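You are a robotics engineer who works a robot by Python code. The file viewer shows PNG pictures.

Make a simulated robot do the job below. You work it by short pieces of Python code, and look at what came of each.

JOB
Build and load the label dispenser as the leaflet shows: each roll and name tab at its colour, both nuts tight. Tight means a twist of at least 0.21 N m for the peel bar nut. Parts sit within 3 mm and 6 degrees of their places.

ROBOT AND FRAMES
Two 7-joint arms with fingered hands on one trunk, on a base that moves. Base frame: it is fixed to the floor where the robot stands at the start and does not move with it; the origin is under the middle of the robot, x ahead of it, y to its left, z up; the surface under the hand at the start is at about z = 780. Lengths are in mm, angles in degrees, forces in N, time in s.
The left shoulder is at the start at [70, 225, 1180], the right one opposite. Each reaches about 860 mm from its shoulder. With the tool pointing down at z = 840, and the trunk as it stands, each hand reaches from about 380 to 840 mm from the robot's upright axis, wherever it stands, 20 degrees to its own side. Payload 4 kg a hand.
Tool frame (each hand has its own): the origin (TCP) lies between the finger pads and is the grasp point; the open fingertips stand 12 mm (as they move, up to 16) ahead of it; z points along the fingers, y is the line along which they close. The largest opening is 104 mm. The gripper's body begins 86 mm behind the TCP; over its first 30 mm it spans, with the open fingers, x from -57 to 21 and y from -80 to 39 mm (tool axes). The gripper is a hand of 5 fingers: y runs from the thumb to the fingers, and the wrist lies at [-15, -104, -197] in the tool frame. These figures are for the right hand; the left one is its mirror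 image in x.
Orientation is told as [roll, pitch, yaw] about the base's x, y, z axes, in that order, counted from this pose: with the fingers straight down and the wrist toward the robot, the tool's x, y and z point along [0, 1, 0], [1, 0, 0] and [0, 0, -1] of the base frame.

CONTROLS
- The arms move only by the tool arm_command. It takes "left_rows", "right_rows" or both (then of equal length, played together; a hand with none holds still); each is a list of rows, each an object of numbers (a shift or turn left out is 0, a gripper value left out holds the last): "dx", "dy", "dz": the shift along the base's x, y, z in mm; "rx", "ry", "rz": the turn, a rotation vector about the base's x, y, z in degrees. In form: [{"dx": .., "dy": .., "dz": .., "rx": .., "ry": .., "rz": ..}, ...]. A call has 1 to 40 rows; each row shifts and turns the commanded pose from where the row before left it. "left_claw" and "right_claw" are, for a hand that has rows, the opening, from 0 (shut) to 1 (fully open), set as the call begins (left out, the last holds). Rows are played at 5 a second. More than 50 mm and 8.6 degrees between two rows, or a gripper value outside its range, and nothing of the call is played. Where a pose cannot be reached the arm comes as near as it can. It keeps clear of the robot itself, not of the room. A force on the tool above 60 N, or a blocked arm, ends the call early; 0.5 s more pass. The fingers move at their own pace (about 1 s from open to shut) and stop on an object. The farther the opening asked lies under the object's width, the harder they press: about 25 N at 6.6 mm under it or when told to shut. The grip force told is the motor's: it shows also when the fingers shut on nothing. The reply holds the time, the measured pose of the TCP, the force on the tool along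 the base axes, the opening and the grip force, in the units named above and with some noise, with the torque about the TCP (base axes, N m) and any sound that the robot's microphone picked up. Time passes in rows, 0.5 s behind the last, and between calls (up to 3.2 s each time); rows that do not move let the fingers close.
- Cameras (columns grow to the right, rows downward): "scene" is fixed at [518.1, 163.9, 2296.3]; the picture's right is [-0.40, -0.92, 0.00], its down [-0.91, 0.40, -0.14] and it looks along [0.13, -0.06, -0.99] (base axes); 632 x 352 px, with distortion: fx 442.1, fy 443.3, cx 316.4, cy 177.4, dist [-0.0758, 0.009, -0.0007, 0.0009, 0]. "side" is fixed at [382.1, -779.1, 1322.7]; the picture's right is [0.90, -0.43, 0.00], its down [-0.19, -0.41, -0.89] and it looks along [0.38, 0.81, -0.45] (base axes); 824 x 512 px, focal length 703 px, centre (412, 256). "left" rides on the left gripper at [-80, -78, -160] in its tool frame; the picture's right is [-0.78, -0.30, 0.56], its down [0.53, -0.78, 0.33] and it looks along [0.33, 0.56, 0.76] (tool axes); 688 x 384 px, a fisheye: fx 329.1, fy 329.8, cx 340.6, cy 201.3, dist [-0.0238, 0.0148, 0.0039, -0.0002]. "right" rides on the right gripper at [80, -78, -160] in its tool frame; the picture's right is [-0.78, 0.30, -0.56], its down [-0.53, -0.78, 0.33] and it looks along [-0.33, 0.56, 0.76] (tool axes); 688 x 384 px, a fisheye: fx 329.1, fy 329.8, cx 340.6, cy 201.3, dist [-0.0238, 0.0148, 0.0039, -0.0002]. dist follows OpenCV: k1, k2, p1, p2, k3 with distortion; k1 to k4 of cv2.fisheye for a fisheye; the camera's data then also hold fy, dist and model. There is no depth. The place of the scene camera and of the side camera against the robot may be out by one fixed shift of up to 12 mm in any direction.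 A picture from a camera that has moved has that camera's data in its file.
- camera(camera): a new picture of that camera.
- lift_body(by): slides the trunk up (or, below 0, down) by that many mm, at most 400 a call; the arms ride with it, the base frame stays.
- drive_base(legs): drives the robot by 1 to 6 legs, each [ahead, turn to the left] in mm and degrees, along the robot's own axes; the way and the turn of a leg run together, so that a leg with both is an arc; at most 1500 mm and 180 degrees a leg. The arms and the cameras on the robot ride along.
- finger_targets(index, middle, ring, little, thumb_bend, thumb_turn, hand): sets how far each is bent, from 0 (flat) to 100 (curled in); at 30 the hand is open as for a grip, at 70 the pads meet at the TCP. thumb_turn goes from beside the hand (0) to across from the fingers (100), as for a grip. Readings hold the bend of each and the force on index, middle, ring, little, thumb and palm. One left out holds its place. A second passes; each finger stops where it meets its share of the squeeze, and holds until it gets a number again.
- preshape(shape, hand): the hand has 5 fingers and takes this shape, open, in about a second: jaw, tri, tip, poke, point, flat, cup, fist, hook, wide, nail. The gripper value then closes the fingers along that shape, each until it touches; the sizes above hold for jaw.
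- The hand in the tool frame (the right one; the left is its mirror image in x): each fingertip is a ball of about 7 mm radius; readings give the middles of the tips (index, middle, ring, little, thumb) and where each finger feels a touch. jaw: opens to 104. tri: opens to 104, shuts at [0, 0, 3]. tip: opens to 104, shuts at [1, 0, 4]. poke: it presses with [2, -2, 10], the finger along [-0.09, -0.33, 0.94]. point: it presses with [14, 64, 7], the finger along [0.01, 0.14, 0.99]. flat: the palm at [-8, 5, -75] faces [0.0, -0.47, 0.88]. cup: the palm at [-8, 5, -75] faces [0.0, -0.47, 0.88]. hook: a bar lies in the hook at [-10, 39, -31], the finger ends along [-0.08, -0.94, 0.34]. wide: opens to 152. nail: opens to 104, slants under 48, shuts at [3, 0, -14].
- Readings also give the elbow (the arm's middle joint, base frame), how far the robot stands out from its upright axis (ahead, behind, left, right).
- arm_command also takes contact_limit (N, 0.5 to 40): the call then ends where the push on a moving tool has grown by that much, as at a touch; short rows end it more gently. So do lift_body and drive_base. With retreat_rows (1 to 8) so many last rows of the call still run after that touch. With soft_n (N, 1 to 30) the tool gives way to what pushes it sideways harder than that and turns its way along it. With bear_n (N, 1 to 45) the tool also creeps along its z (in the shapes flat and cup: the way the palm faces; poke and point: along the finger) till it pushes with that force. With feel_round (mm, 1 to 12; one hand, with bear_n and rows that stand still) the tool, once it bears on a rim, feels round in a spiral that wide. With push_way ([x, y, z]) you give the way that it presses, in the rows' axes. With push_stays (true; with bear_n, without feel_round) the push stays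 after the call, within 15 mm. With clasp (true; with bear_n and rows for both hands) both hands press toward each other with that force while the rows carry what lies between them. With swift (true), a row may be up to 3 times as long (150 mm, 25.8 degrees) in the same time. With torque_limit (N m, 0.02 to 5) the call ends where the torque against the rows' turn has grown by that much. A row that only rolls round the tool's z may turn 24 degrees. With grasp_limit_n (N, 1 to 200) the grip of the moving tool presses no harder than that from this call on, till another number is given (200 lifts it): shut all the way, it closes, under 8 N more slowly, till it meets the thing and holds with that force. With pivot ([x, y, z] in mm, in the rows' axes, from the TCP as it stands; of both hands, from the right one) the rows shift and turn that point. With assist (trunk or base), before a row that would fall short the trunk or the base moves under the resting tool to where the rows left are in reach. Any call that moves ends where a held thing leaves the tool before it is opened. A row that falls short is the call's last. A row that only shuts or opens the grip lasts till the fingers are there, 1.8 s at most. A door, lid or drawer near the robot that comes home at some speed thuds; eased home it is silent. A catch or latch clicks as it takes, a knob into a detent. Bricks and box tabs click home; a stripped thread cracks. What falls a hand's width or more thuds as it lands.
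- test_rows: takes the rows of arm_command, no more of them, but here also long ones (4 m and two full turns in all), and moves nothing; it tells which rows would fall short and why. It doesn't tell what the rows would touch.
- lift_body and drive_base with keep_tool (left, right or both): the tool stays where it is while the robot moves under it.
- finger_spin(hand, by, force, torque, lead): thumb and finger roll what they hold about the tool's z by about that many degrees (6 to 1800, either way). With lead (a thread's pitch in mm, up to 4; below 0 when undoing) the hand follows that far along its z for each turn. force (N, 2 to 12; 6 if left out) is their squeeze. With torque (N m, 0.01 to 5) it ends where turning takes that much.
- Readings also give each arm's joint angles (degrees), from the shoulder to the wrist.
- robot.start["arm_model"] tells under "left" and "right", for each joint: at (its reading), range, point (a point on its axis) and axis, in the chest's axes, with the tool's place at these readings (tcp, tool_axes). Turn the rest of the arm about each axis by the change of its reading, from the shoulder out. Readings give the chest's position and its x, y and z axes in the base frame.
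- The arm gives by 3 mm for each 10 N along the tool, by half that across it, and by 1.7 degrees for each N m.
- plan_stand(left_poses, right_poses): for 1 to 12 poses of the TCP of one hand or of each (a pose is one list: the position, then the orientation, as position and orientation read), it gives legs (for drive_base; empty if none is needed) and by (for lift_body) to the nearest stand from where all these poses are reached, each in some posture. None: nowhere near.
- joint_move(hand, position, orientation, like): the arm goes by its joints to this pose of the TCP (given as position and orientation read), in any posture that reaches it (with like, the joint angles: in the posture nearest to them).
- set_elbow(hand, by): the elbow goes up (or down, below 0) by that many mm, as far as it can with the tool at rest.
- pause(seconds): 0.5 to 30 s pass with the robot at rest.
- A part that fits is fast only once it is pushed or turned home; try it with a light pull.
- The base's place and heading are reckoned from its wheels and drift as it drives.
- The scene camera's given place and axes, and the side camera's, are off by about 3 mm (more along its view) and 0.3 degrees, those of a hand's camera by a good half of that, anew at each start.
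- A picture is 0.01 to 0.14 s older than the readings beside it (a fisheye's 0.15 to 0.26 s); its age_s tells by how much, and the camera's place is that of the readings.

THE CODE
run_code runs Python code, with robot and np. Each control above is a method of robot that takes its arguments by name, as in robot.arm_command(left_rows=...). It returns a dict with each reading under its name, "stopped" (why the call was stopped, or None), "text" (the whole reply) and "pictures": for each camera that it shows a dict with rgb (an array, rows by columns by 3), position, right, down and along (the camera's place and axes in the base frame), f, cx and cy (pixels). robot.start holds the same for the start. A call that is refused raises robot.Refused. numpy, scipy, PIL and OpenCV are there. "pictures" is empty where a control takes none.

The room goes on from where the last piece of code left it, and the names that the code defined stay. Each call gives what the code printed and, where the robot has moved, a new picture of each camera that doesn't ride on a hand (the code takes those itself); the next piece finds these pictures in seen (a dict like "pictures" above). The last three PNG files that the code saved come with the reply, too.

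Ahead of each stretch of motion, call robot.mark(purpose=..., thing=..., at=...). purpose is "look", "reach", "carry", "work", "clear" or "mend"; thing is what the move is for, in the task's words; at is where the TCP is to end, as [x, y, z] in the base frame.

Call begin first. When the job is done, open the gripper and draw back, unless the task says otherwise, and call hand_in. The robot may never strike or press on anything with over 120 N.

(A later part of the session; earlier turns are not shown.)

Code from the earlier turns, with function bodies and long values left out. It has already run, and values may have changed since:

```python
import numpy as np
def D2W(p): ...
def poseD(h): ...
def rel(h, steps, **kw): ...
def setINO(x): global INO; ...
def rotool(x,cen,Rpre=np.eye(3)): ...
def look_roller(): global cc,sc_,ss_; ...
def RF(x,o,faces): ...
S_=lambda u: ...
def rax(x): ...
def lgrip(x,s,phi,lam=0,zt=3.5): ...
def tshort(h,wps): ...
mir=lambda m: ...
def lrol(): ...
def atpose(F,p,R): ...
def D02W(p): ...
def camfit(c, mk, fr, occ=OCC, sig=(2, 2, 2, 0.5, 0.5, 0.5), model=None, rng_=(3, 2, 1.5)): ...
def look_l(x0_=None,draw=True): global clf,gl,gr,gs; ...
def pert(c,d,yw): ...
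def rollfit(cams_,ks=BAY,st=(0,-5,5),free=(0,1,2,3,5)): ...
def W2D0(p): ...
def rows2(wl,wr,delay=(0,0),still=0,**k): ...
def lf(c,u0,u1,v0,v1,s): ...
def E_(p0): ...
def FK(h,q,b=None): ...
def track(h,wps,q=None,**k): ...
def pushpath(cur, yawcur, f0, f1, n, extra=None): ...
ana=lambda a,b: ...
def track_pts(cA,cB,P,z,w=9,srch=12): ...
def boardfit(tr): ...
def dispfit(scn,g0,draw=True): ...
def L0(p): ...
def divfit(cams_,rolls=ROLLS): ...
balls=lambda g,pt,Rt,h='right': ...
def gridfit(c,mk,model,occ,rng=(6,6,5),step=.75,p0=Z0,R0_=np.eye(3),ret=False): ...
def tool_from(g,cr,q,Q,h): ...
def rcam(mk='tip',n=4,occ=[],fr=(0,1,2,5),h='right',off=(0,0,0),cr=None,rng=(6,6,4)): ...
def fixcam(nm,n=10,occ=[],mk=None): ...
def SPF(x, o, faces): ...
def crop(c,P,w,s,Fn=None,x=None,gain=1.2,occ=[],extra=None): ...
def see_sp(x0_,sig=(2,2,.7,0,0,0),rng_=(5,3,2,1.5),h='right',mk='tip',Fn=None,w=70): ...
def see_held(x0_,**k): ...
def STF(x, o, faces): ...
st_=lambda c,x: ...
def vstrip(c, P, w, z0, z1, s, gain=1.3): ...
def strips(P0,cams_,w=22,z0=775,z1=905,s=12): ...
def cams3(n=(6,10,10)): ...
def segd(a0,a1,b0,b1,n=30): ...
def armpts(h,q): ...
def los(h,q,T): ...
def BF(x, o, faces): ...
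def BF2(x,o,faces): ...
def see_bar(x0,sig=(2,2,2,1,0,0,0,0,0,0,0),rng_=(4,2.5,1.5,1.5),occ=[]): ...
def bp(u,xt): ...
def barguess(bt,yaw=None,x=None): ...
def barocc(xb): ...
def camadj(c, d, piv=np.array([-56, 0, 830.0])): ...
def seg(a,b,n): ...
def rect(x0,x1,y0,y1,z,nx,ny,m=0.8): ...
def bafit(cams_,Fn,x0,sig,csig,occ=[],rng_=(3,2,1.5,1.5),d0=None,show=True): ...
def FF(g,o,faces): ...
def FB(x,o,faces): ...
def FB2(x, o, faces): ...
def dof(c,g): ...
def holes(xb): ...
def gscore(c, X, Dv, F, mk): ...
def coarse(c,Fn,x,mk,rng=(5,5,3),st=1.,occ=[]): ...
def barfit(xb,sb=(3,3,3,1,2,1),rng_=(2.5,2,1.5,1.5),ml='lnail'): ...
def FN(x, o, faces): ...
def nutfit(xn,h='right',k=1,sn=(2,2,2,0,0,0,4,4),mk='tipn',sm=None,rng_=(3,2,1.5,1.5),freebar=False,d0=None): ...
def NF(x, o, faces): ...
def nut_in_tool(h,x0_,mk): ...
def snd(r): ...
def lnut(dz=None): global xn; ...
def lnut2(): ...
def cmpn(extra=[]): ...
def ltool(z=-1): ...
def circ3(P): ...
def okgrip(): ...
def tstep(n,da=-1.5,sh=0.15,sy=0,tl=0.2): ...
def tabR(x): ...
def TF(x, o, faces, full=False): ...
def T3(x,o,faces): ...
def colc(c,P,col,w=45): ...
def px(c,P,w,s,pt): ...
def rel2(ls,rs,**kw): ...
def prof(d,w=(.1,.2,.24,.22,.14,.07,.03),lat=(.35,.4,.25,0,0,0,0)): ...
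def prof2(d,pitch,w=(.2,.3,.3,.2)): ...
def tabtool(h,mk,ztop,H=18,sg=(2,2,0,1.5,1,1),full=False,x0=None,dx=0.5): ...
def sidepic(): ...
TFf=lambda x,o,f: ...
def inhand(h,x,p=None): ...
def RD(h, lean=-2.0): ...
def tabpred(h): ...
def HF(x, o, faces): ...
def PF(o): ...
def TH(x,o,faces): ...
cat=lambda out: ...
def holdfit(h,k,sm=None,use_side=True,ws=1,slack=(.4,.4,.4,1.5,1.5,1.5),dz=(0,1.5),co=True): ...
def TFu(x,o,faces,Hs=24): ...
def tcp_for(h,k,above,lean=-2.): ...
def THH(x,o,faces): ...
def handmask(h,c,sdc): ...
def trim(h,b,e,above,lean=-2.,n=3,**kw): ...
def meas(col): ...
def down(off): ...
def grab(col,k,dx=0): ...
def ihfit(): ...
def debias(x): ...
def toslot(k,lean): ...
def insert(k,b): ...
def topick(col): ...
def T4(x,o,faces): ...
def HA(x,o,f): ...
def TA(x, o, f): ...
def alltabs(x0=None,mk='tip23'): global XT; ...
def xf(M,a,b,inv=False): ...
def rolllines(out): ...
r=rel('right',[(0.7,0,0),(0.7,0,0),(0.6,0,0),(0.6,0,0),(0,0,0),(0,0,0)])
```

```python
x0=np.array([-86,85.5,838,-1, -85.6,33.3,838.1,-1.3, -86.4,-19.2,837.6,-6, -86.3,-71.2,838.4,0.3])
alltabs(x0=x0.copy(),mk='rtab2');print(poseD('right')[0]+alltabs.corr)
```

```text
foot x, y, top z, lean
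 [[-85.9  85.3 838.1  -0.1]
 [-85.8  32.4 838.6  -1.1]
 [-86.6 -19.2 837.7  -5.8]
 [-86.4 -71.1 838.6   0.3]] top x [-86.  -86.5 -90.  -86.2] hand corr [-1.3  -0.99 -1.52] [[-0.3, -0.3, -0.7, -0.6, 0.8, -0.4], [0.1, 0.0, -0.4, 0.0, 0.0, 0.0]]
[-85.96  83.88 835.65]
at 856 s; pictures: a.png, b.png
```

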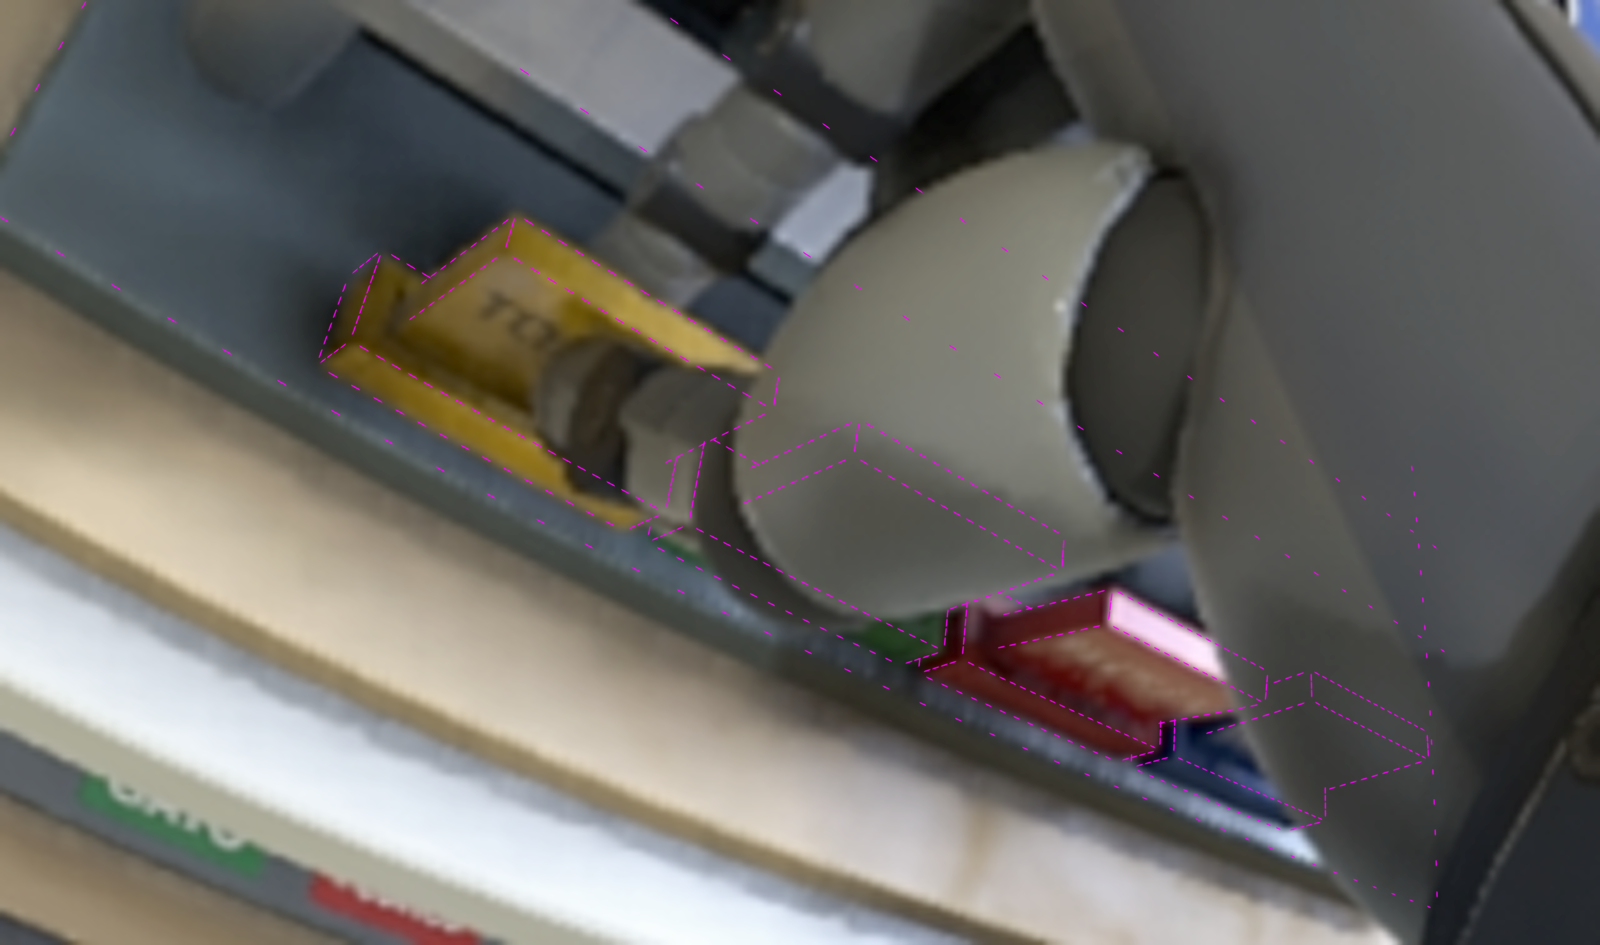

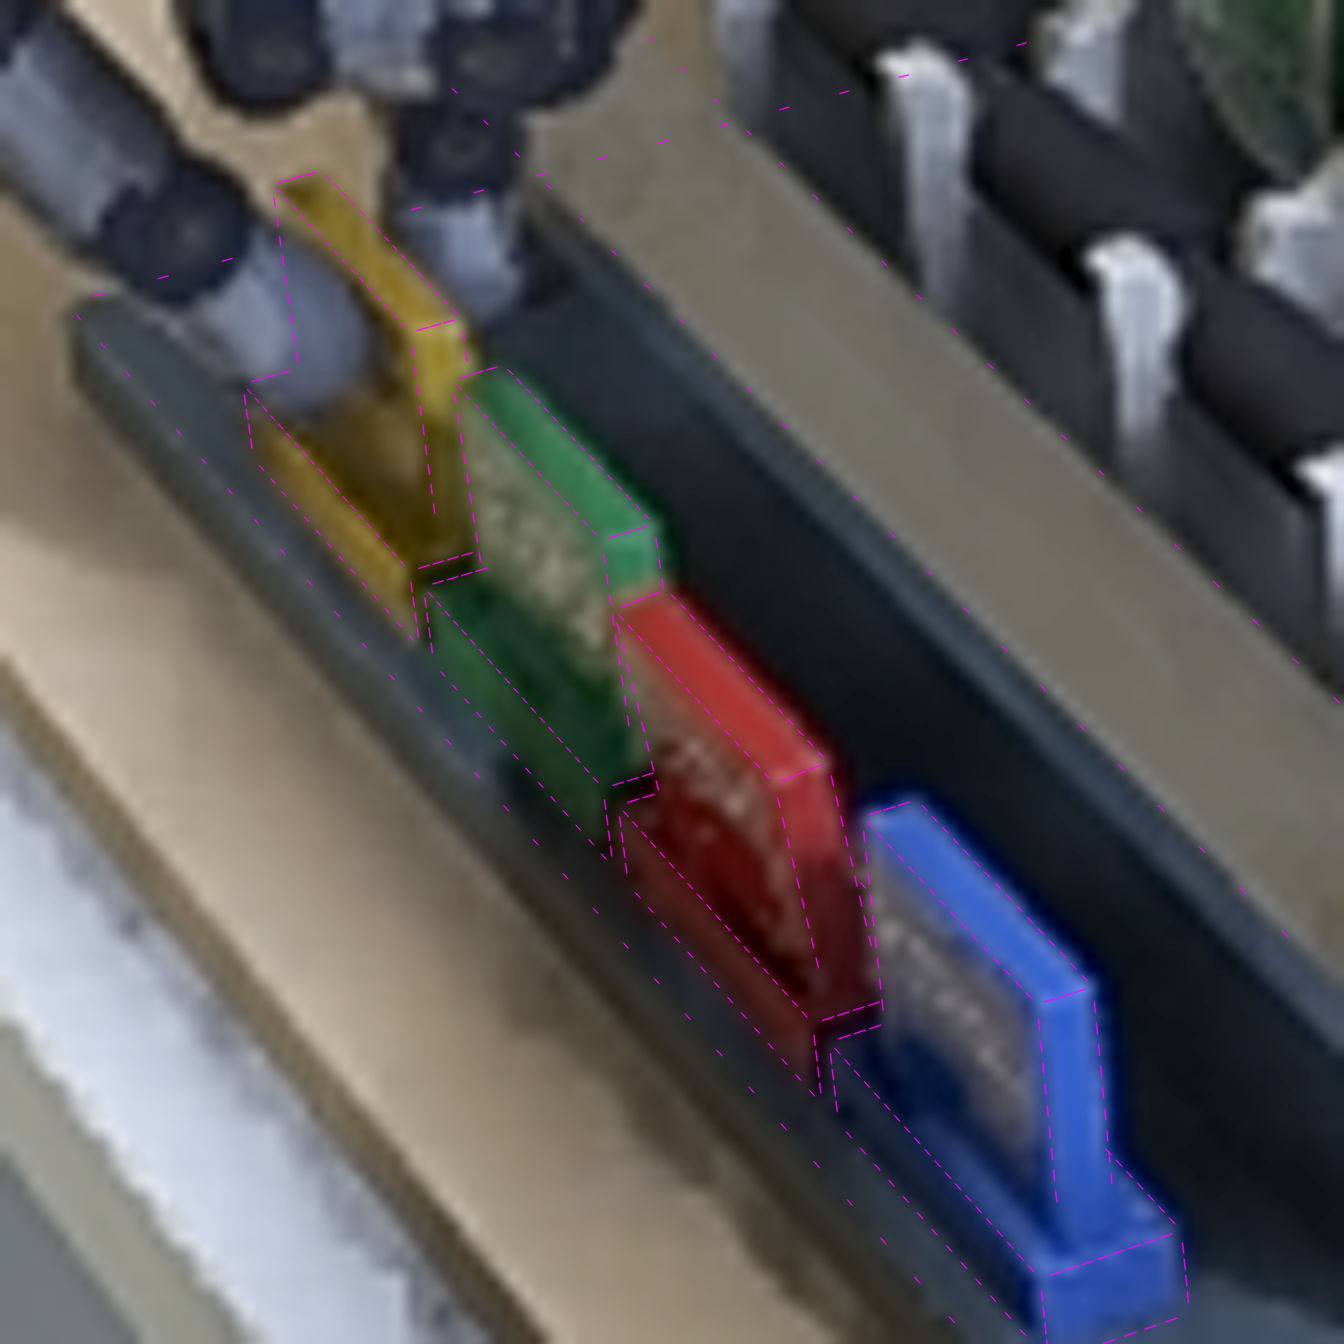

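```python
robot.mark(purpose='clear',thing='yellow name tab',at=[float(v) for v in D2W([-87,85,858])])
r=rel('right',[(0,0,0),(-0.3,0,0.5),(-0.3,0,1),(0,0,1.5)],claw=0.095);print(snd(r))
x0=np.array([-86,85.5,838,-0.5, -85.6,33.3,838.1,-1.3, -86.4,-19.2,837.6,-6, -86.3,-71.2,838.4,0.3])
alltabs(x0=x0.copy(),mk='rtab2');print(poseD('right')[0]+alltabs.corr)
```

```text
t 857.8 right D [-84.75  84.95 839.9 ] ori [ -0.2  -12.7   -0.42] F [-2.11  0.11  0.6 ] M [-0.01 -0.03 -0.03] w 9.0 gf 0.1 ff [2.6, 0.1, 0.1, 0.0, 0.0, 0.0] 
   q [-9.5, 0.5, -56.7, 97.4, -48.6, -61.5, 59.2] elb [208.3, -135.8, 1020.8] stopped None
{}
foot x, y, top z, lean
 [[-86.1  85.7 838.   -0.3]
 [-85.6  33.3 838.2  -1.1]
 [-86.5 -18.9 837.6  -5.9]
 [-85.  -67.6 836.5   0.1]] top x [-86.2 -86.2 -89.9 -84.9] hand corr [ 0.83 -2.5  -2.67] [[1.8, -1.8, -3.4, -0.8, 1.1, -0.5], [0.1, 0.0, -0.3, 0.0, 0.0, 0.0]]
[-86.45  84.17 836.04]
at 858 s; pictures: scene, side, a.png, b.png
```

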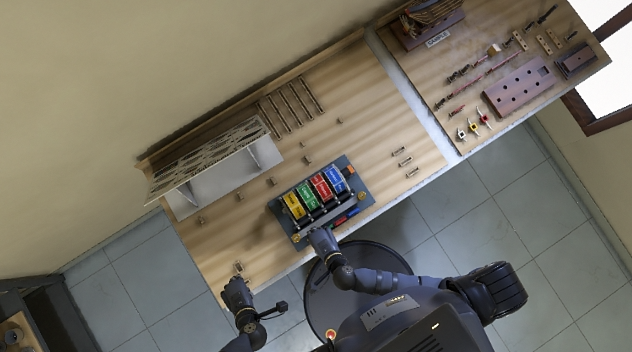

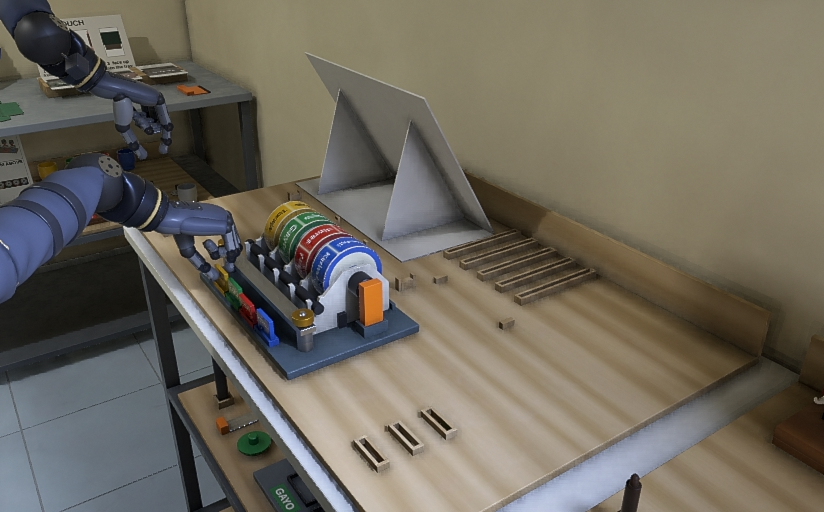

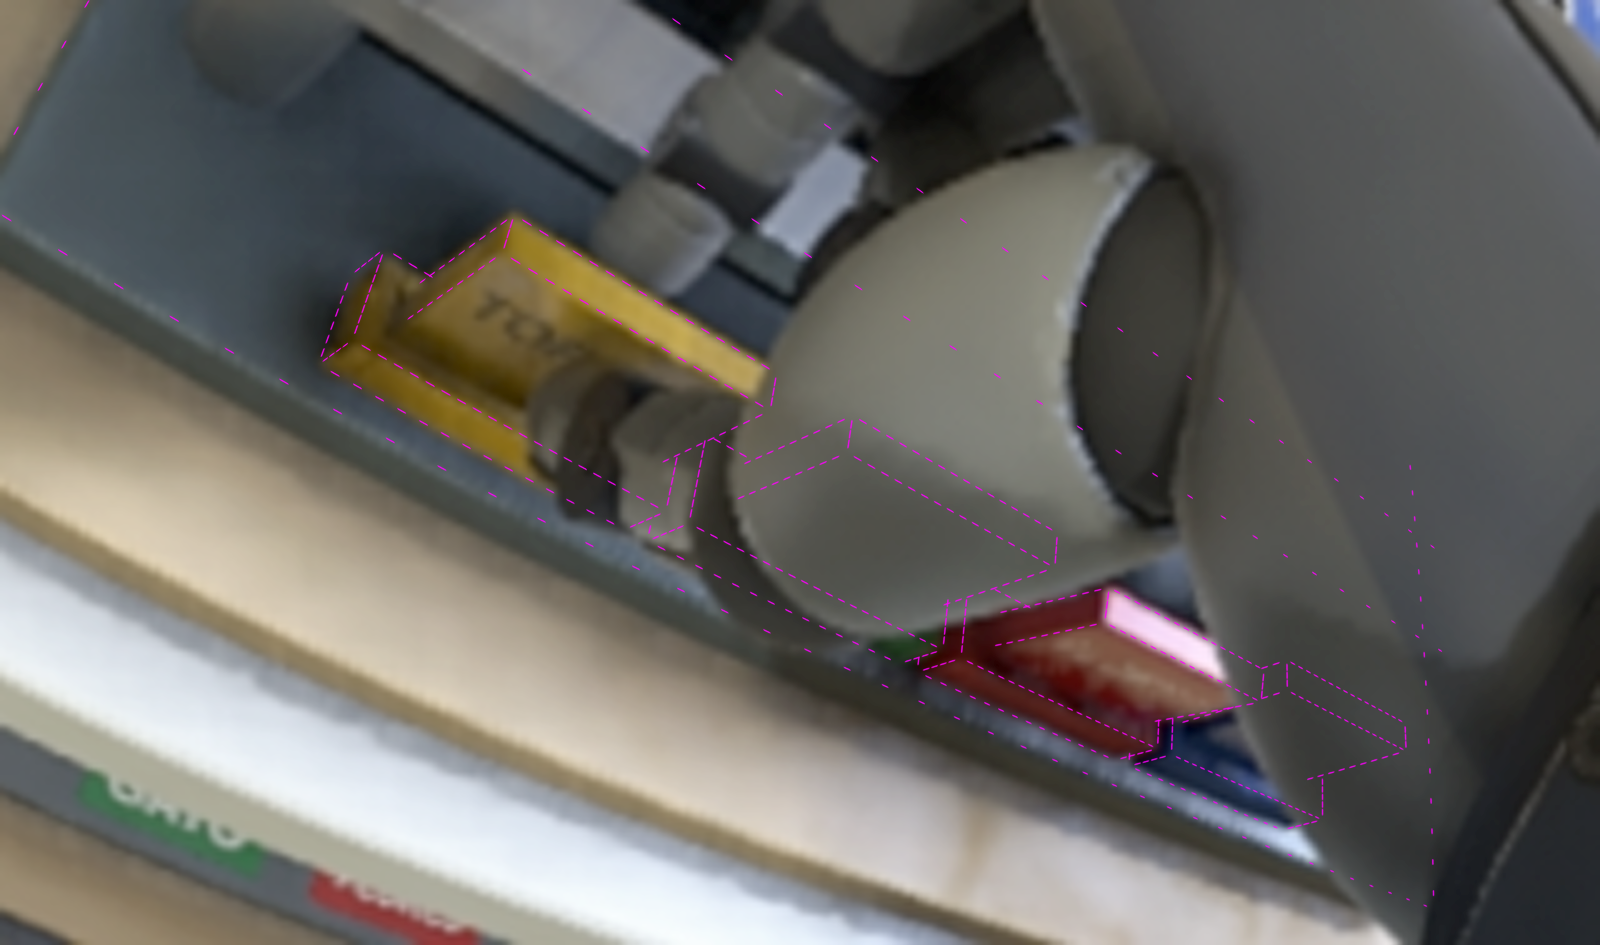

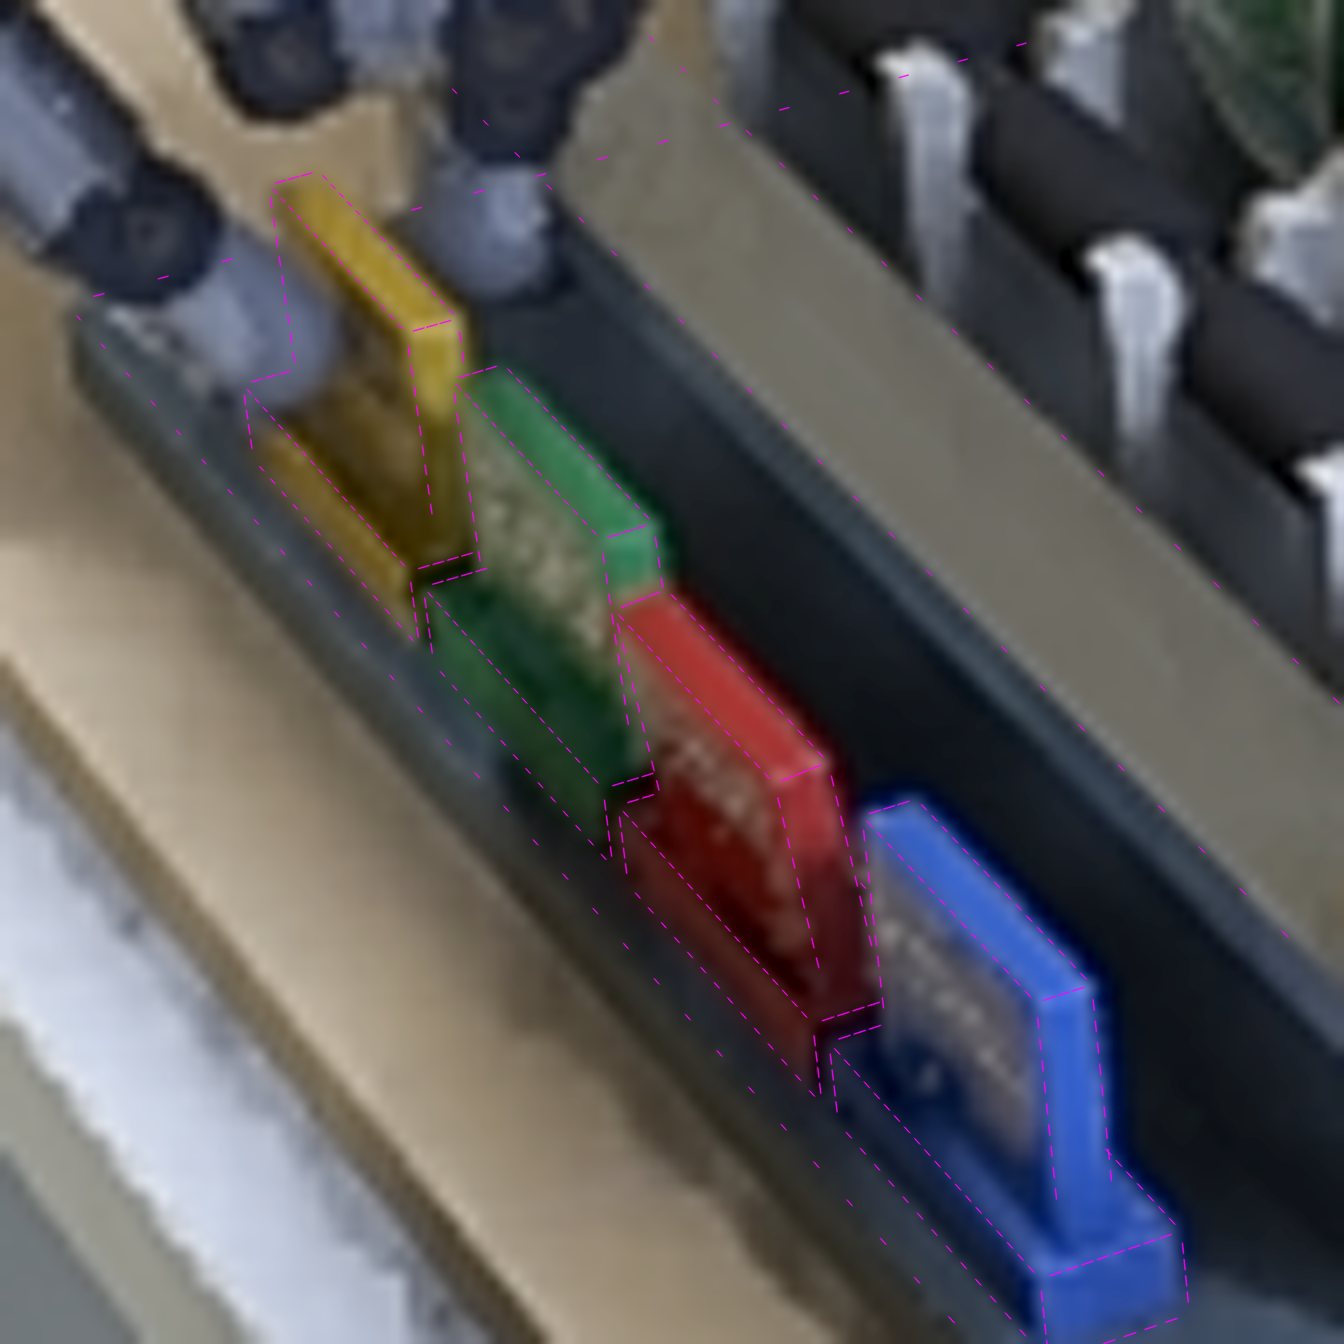

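```python
r=rel('right',[(0,0,1.5),(0,0,3),(0,0,6),(0,0,8),(0,0,4)]);print(snd(r))
x0=np.array([-86,85.5,838,-0.5, -85.6,33.3,838.1,-1.3, -86.4,-19.2,837.6,-6, -86.3,-71.2,838.4,0.3])
alltabs(x0=x0.copy(),mk='rtab2');print(poseD('right')[0]+alltabs.corr)
```

```text
t 859.3 right D [-83.62  84.38 861.8 ] ori [ -0.2  -12.7   -0.42] F [ 0.   0.  -0.1] M [ 0.02 -0.01  0.01] w 9.9 gf 0.1 ff [0.0, 0.0, 0.1, 0.0, 0.0, 0.0] 
   q [-9.8, 0.3, -56.6, 101.6, -47.4, -64.1, 55.6] elb [205.3, -135.2, 1018.8] stopped None
{}
foot x, y, top z, lean
 [[-86.1  85.6 838.2  -0.1]
 [-85.7  31.6 838.6  -1.3]
 [-86.4 -19.3 837.8  -6.3]
 [-86.5 -71.1 838.3   0.6]] top x [-86.2 -86.5 -90.1 -86.1] hand corr [-1.32 -0.52 -1.65] [[-0.3, 0.2, -0.8, -0.7, 0.7, -0.4], [0.2, 0.0, -0.4, 0.0, 0.0, 0.0]]
[-85.15  83.49 859.48]
at 859 s; pictures: scene, side, a.png, b.png
```

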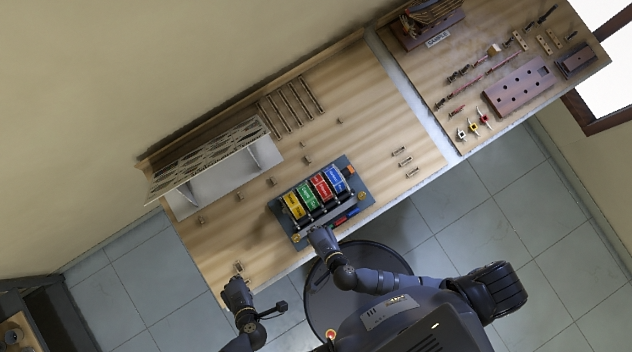

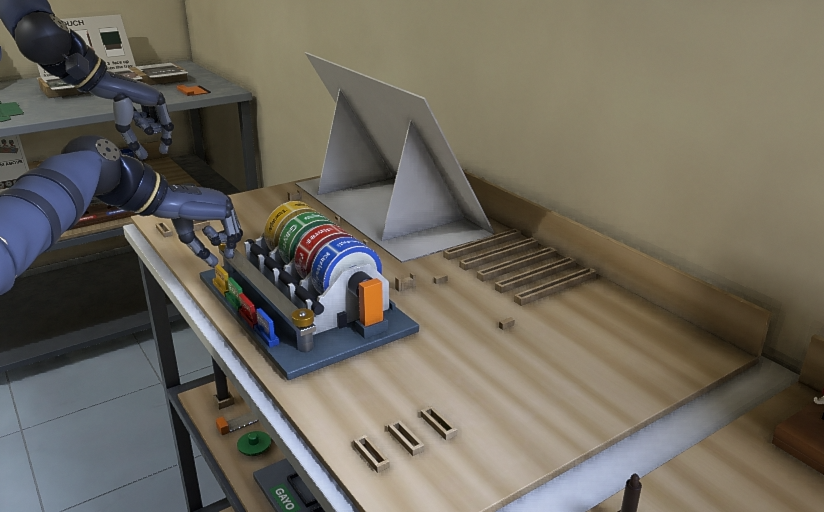

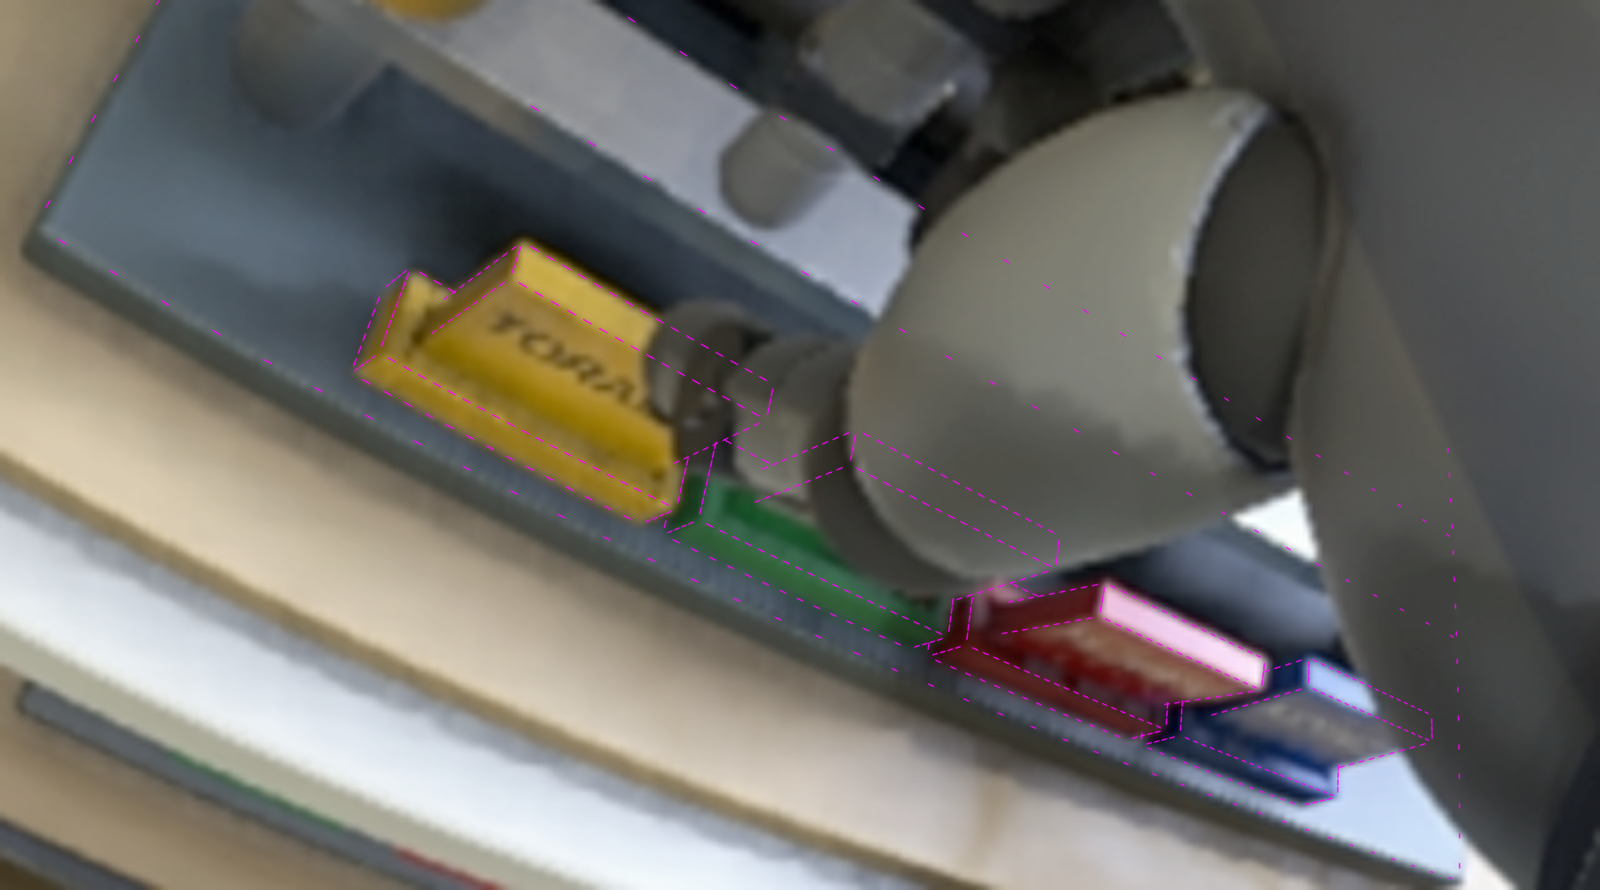

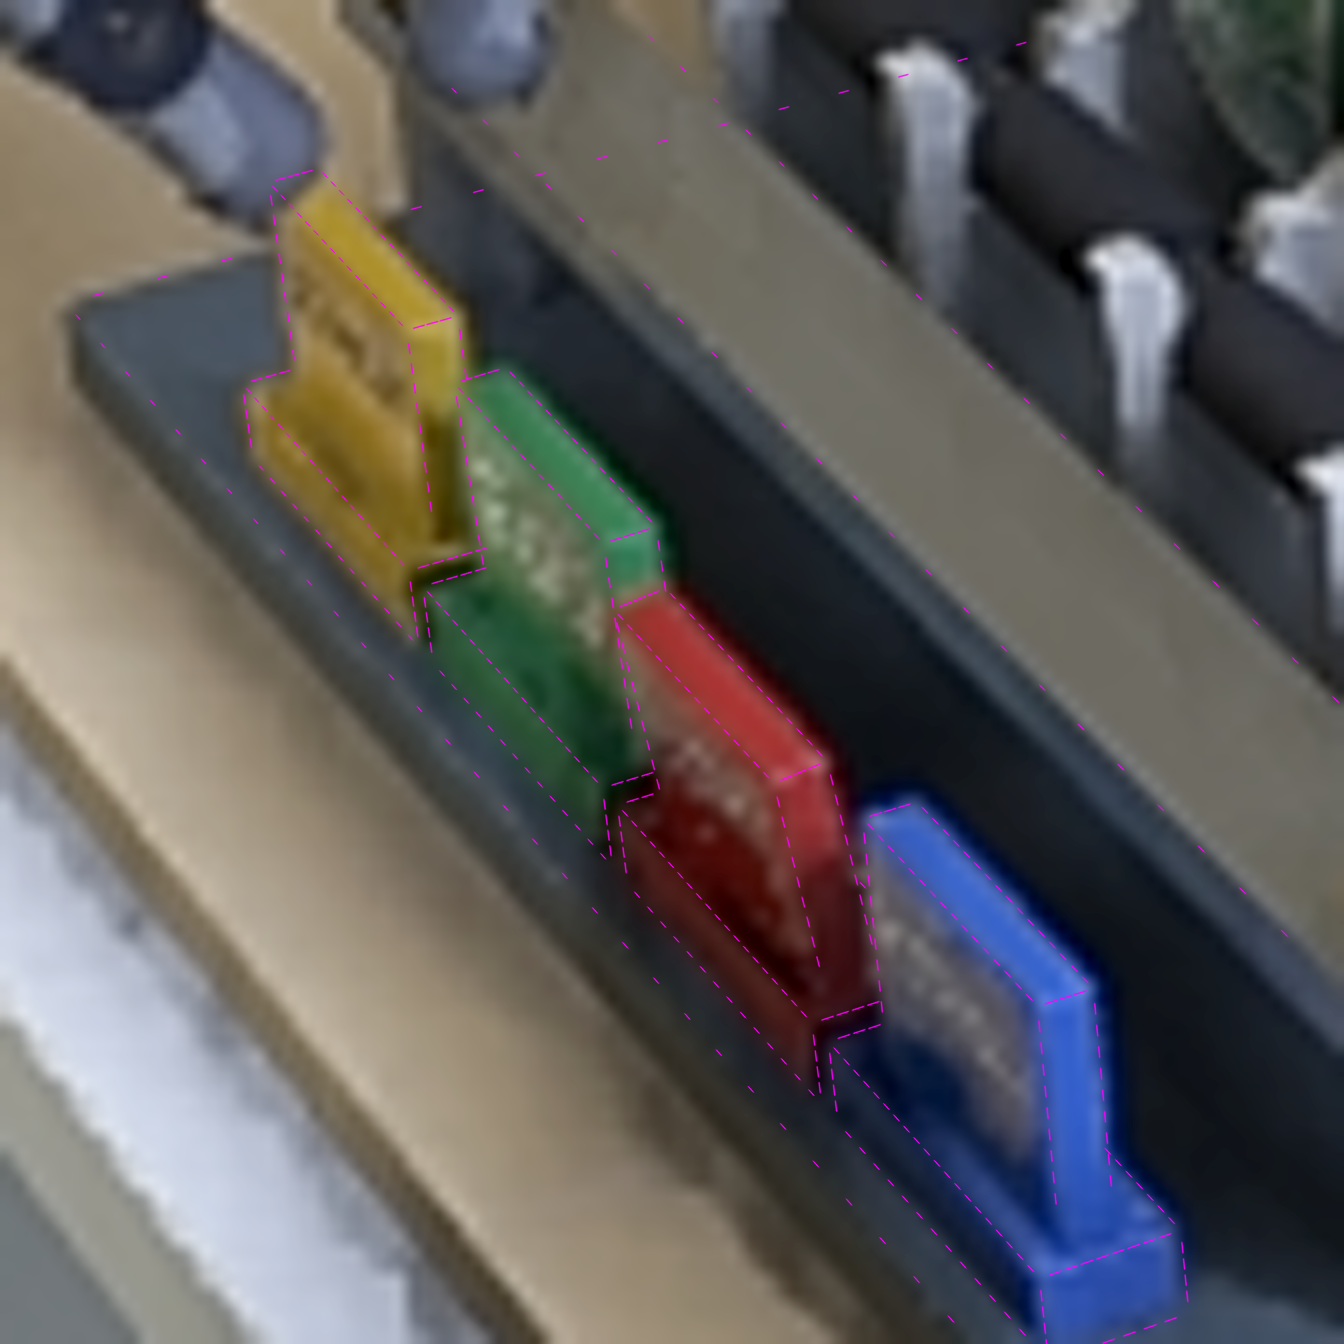

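```python
robot.mark(purpose='mend',thing='red name tab',at=[float(v) for v in D2W([-87,-19.5,835.5])])
w=np.array([6,14,20,22,20,14,7]);w=w/w.sum()
dz=[0,0,0,0,-1,-2.5,-3.5]
r=rel('right',[(-4.6*a,-103*a,z) for a,z in zip(w,dz)]+[(0,0,0)],claw=0.135);print(snd(r))
x0=np.array([-86,85.5,838,-0.2, -85.6,33.3,838.1,-1.3, -86.4,-19.2,837.6,-6, -86.3,-71.2,838.4,0.3])
alltabs(x0=x0.copy(),mk='rtab2');print(poseD('right')[0]+alltabs.corr)
```

```text
t 861.0 right D [-88.9 -15.3 856.5] ori [ -0.1  -12.8   -0.42] F [ 0.13 -0.52  0.2 ] M [-0.03 -0.03 -0.02] w 13.0 gf 0.0 ff [0.0, 0.1, 0.1, 0.0, 0.0, 0.1] 
   q [-12.3, 15.3, -50.1, 112.9, -38.2, -59.8, 54.3] elb [195.3, -222.9, 1030.1] stopped None
{}
foot x, y, top z, lean
 [[-85.9  85.2 840.4  -3. ]
 [-85.5  33.2 838.2  -0.8]
 [-86.4 -19.2 837.6  -6.2]
 [-87.4 -75.  841.2  -0.6]] top x [-87.7 -85.9 -90.  -87.8] hand corr [-0.51  3.02  3.34] [[-1.5, 0.7, 1.1, -0.1, 0.5, -0.1], [0.1, 0.0, -0.2, 0.0, 0.0, 0.0]]
[-90.71 -12.53 857.98]
at 861 s; pictures: scene, side, a.png, b.png
```

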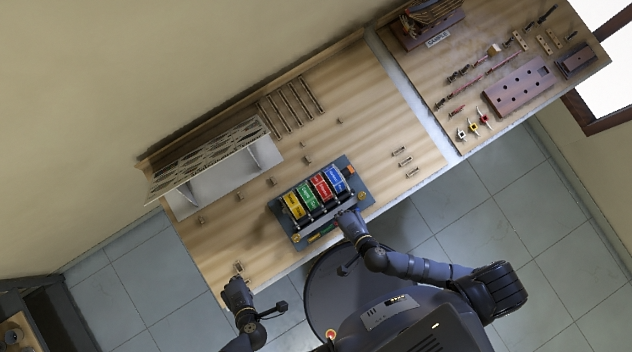

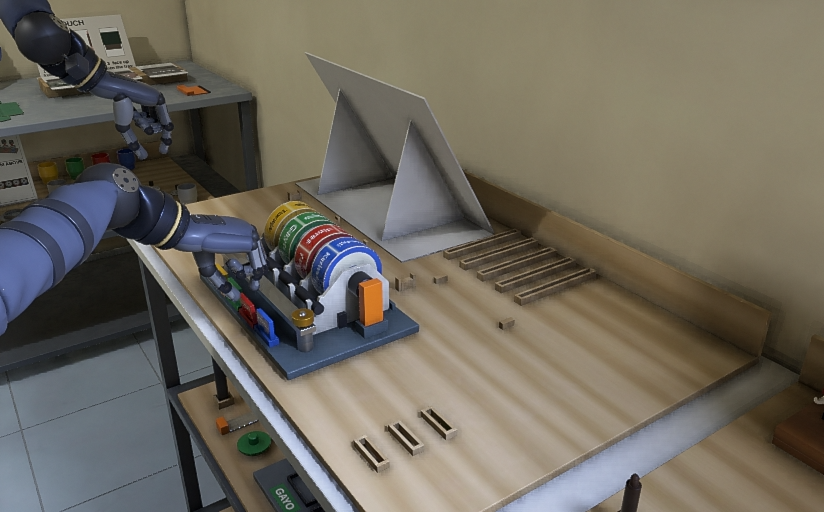

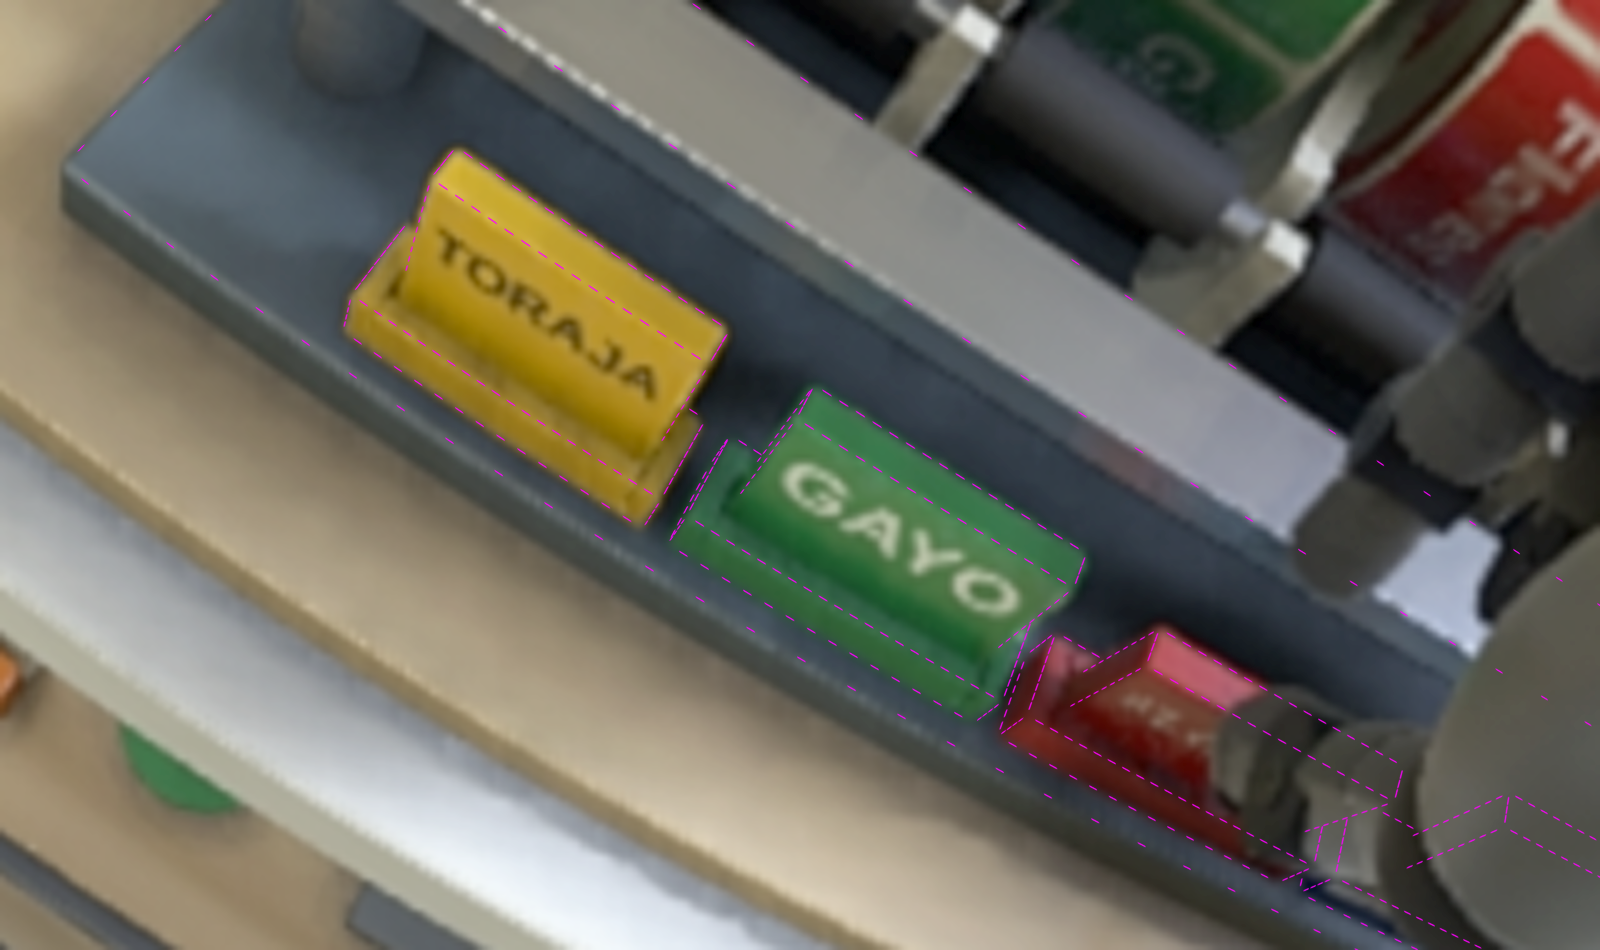

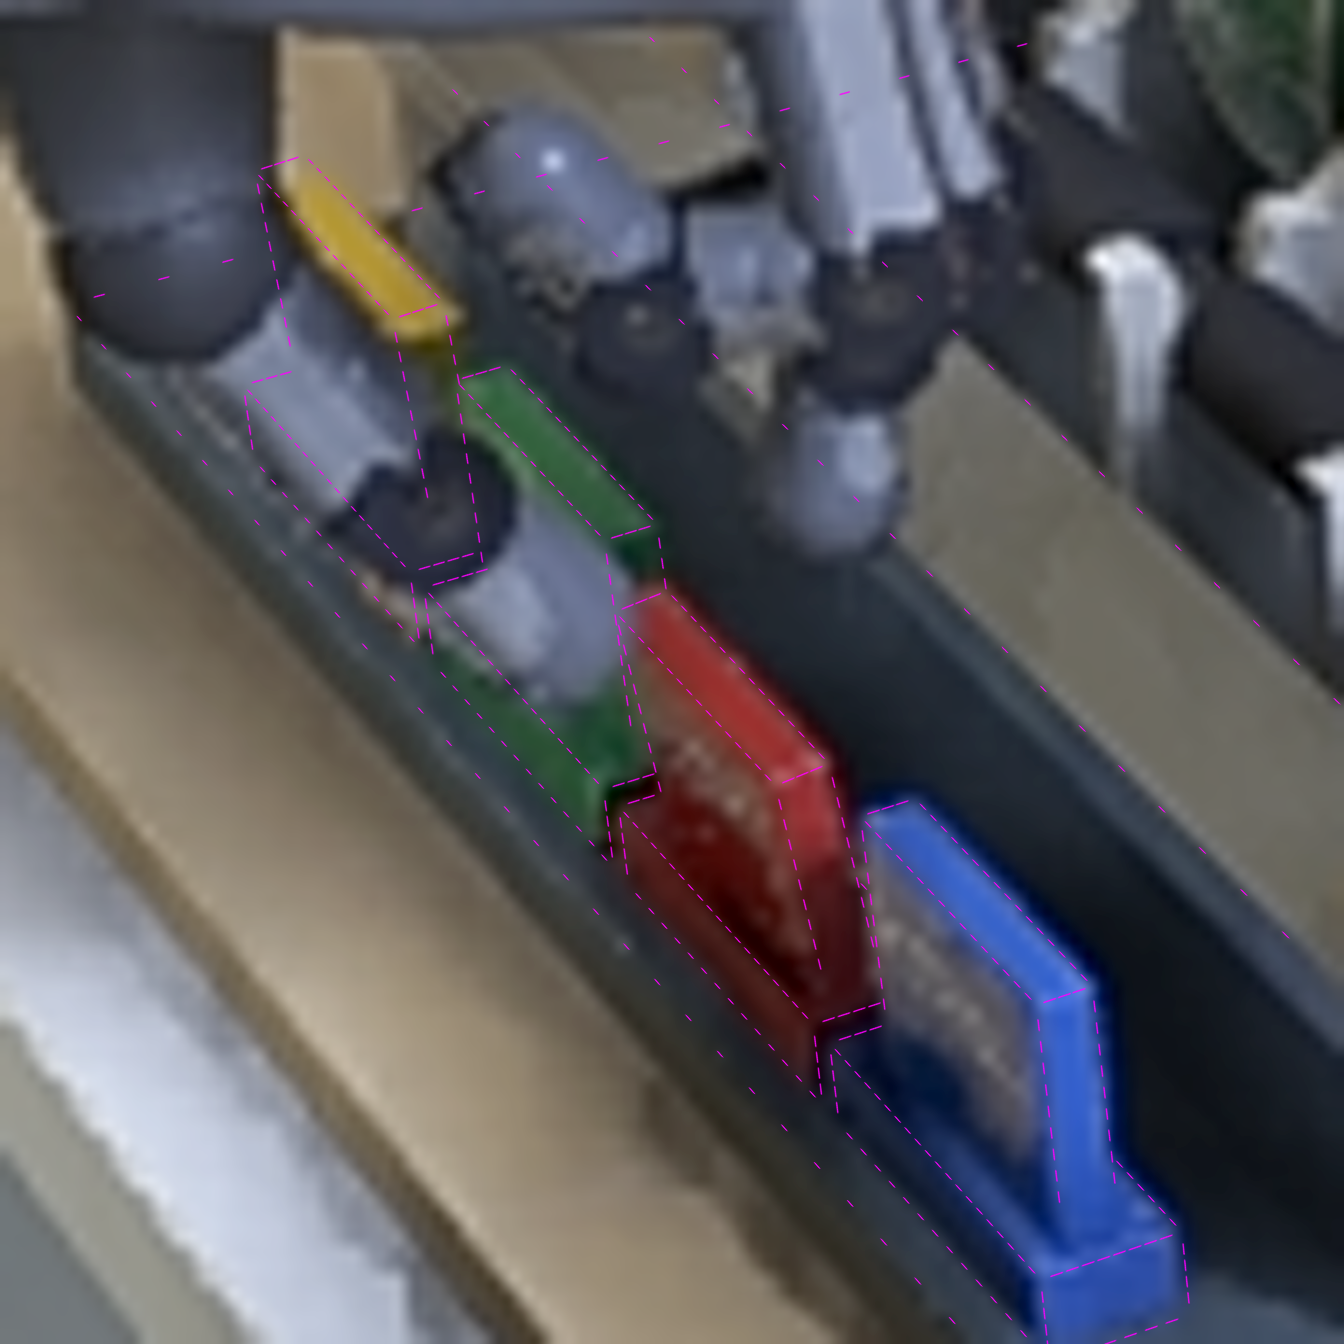

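```python
r=rel('right',[(0,-1.2,-5),(0,-1,-5),(0,-0.3,-4.5),(0,0,-3),(0,0,-2),(0,0,0)],contact_limit=3);print(snd(r))
x0=np.array([-86,85.5,838,-0.2, -85.6,33.3,838.1,-1.3, -86.4,-19.2,837.6,-6, -86.3,-71.2,838.4,0.3])
alltabs(x0=x0.copy(),mk='rtab2');print(poseD('right')[0]+alltabs.corr)
```

```text
t 862.4 right D [-86.95 -21.25 837.8 ] ori [ -0.2  -12.7   -0.42] F [ 0.27 -0.24 -0.1 ] M [-0.02  0.02  0.  ] w 13.0 gf 0.0 ff [0.0, 0.0, 0.0, 0.0, 0.0, 0.0] 
   q [-11.9, 16.1, -50.1, 109.5, -39.0, -57.0, 57.2] elb [197.2, -224.4, 1025.5] stopped None
{}
foot x, y, top z, lean
 [[-85.1  85.  840.5  -5.5]
 [-88.6  33.4 840.6   0.9]
 [-86.3 -19.1 837.7  -6.4]
 [-86.4 -71.1 838.6   0.4]] top x [-88.3 -88.  -90.1 -86.2] hand corr [-2.63 -0.7   1.54] [[-0.6, -0.0, 0.8, 0.1, 0.2, -0.0], [0.1, 0.0, -0.3, 0.0, 0.0, 0.0]]
[-91.64 -21.13 837.57]
at 862 s; pictures: scene, side, a.png, b.png
```

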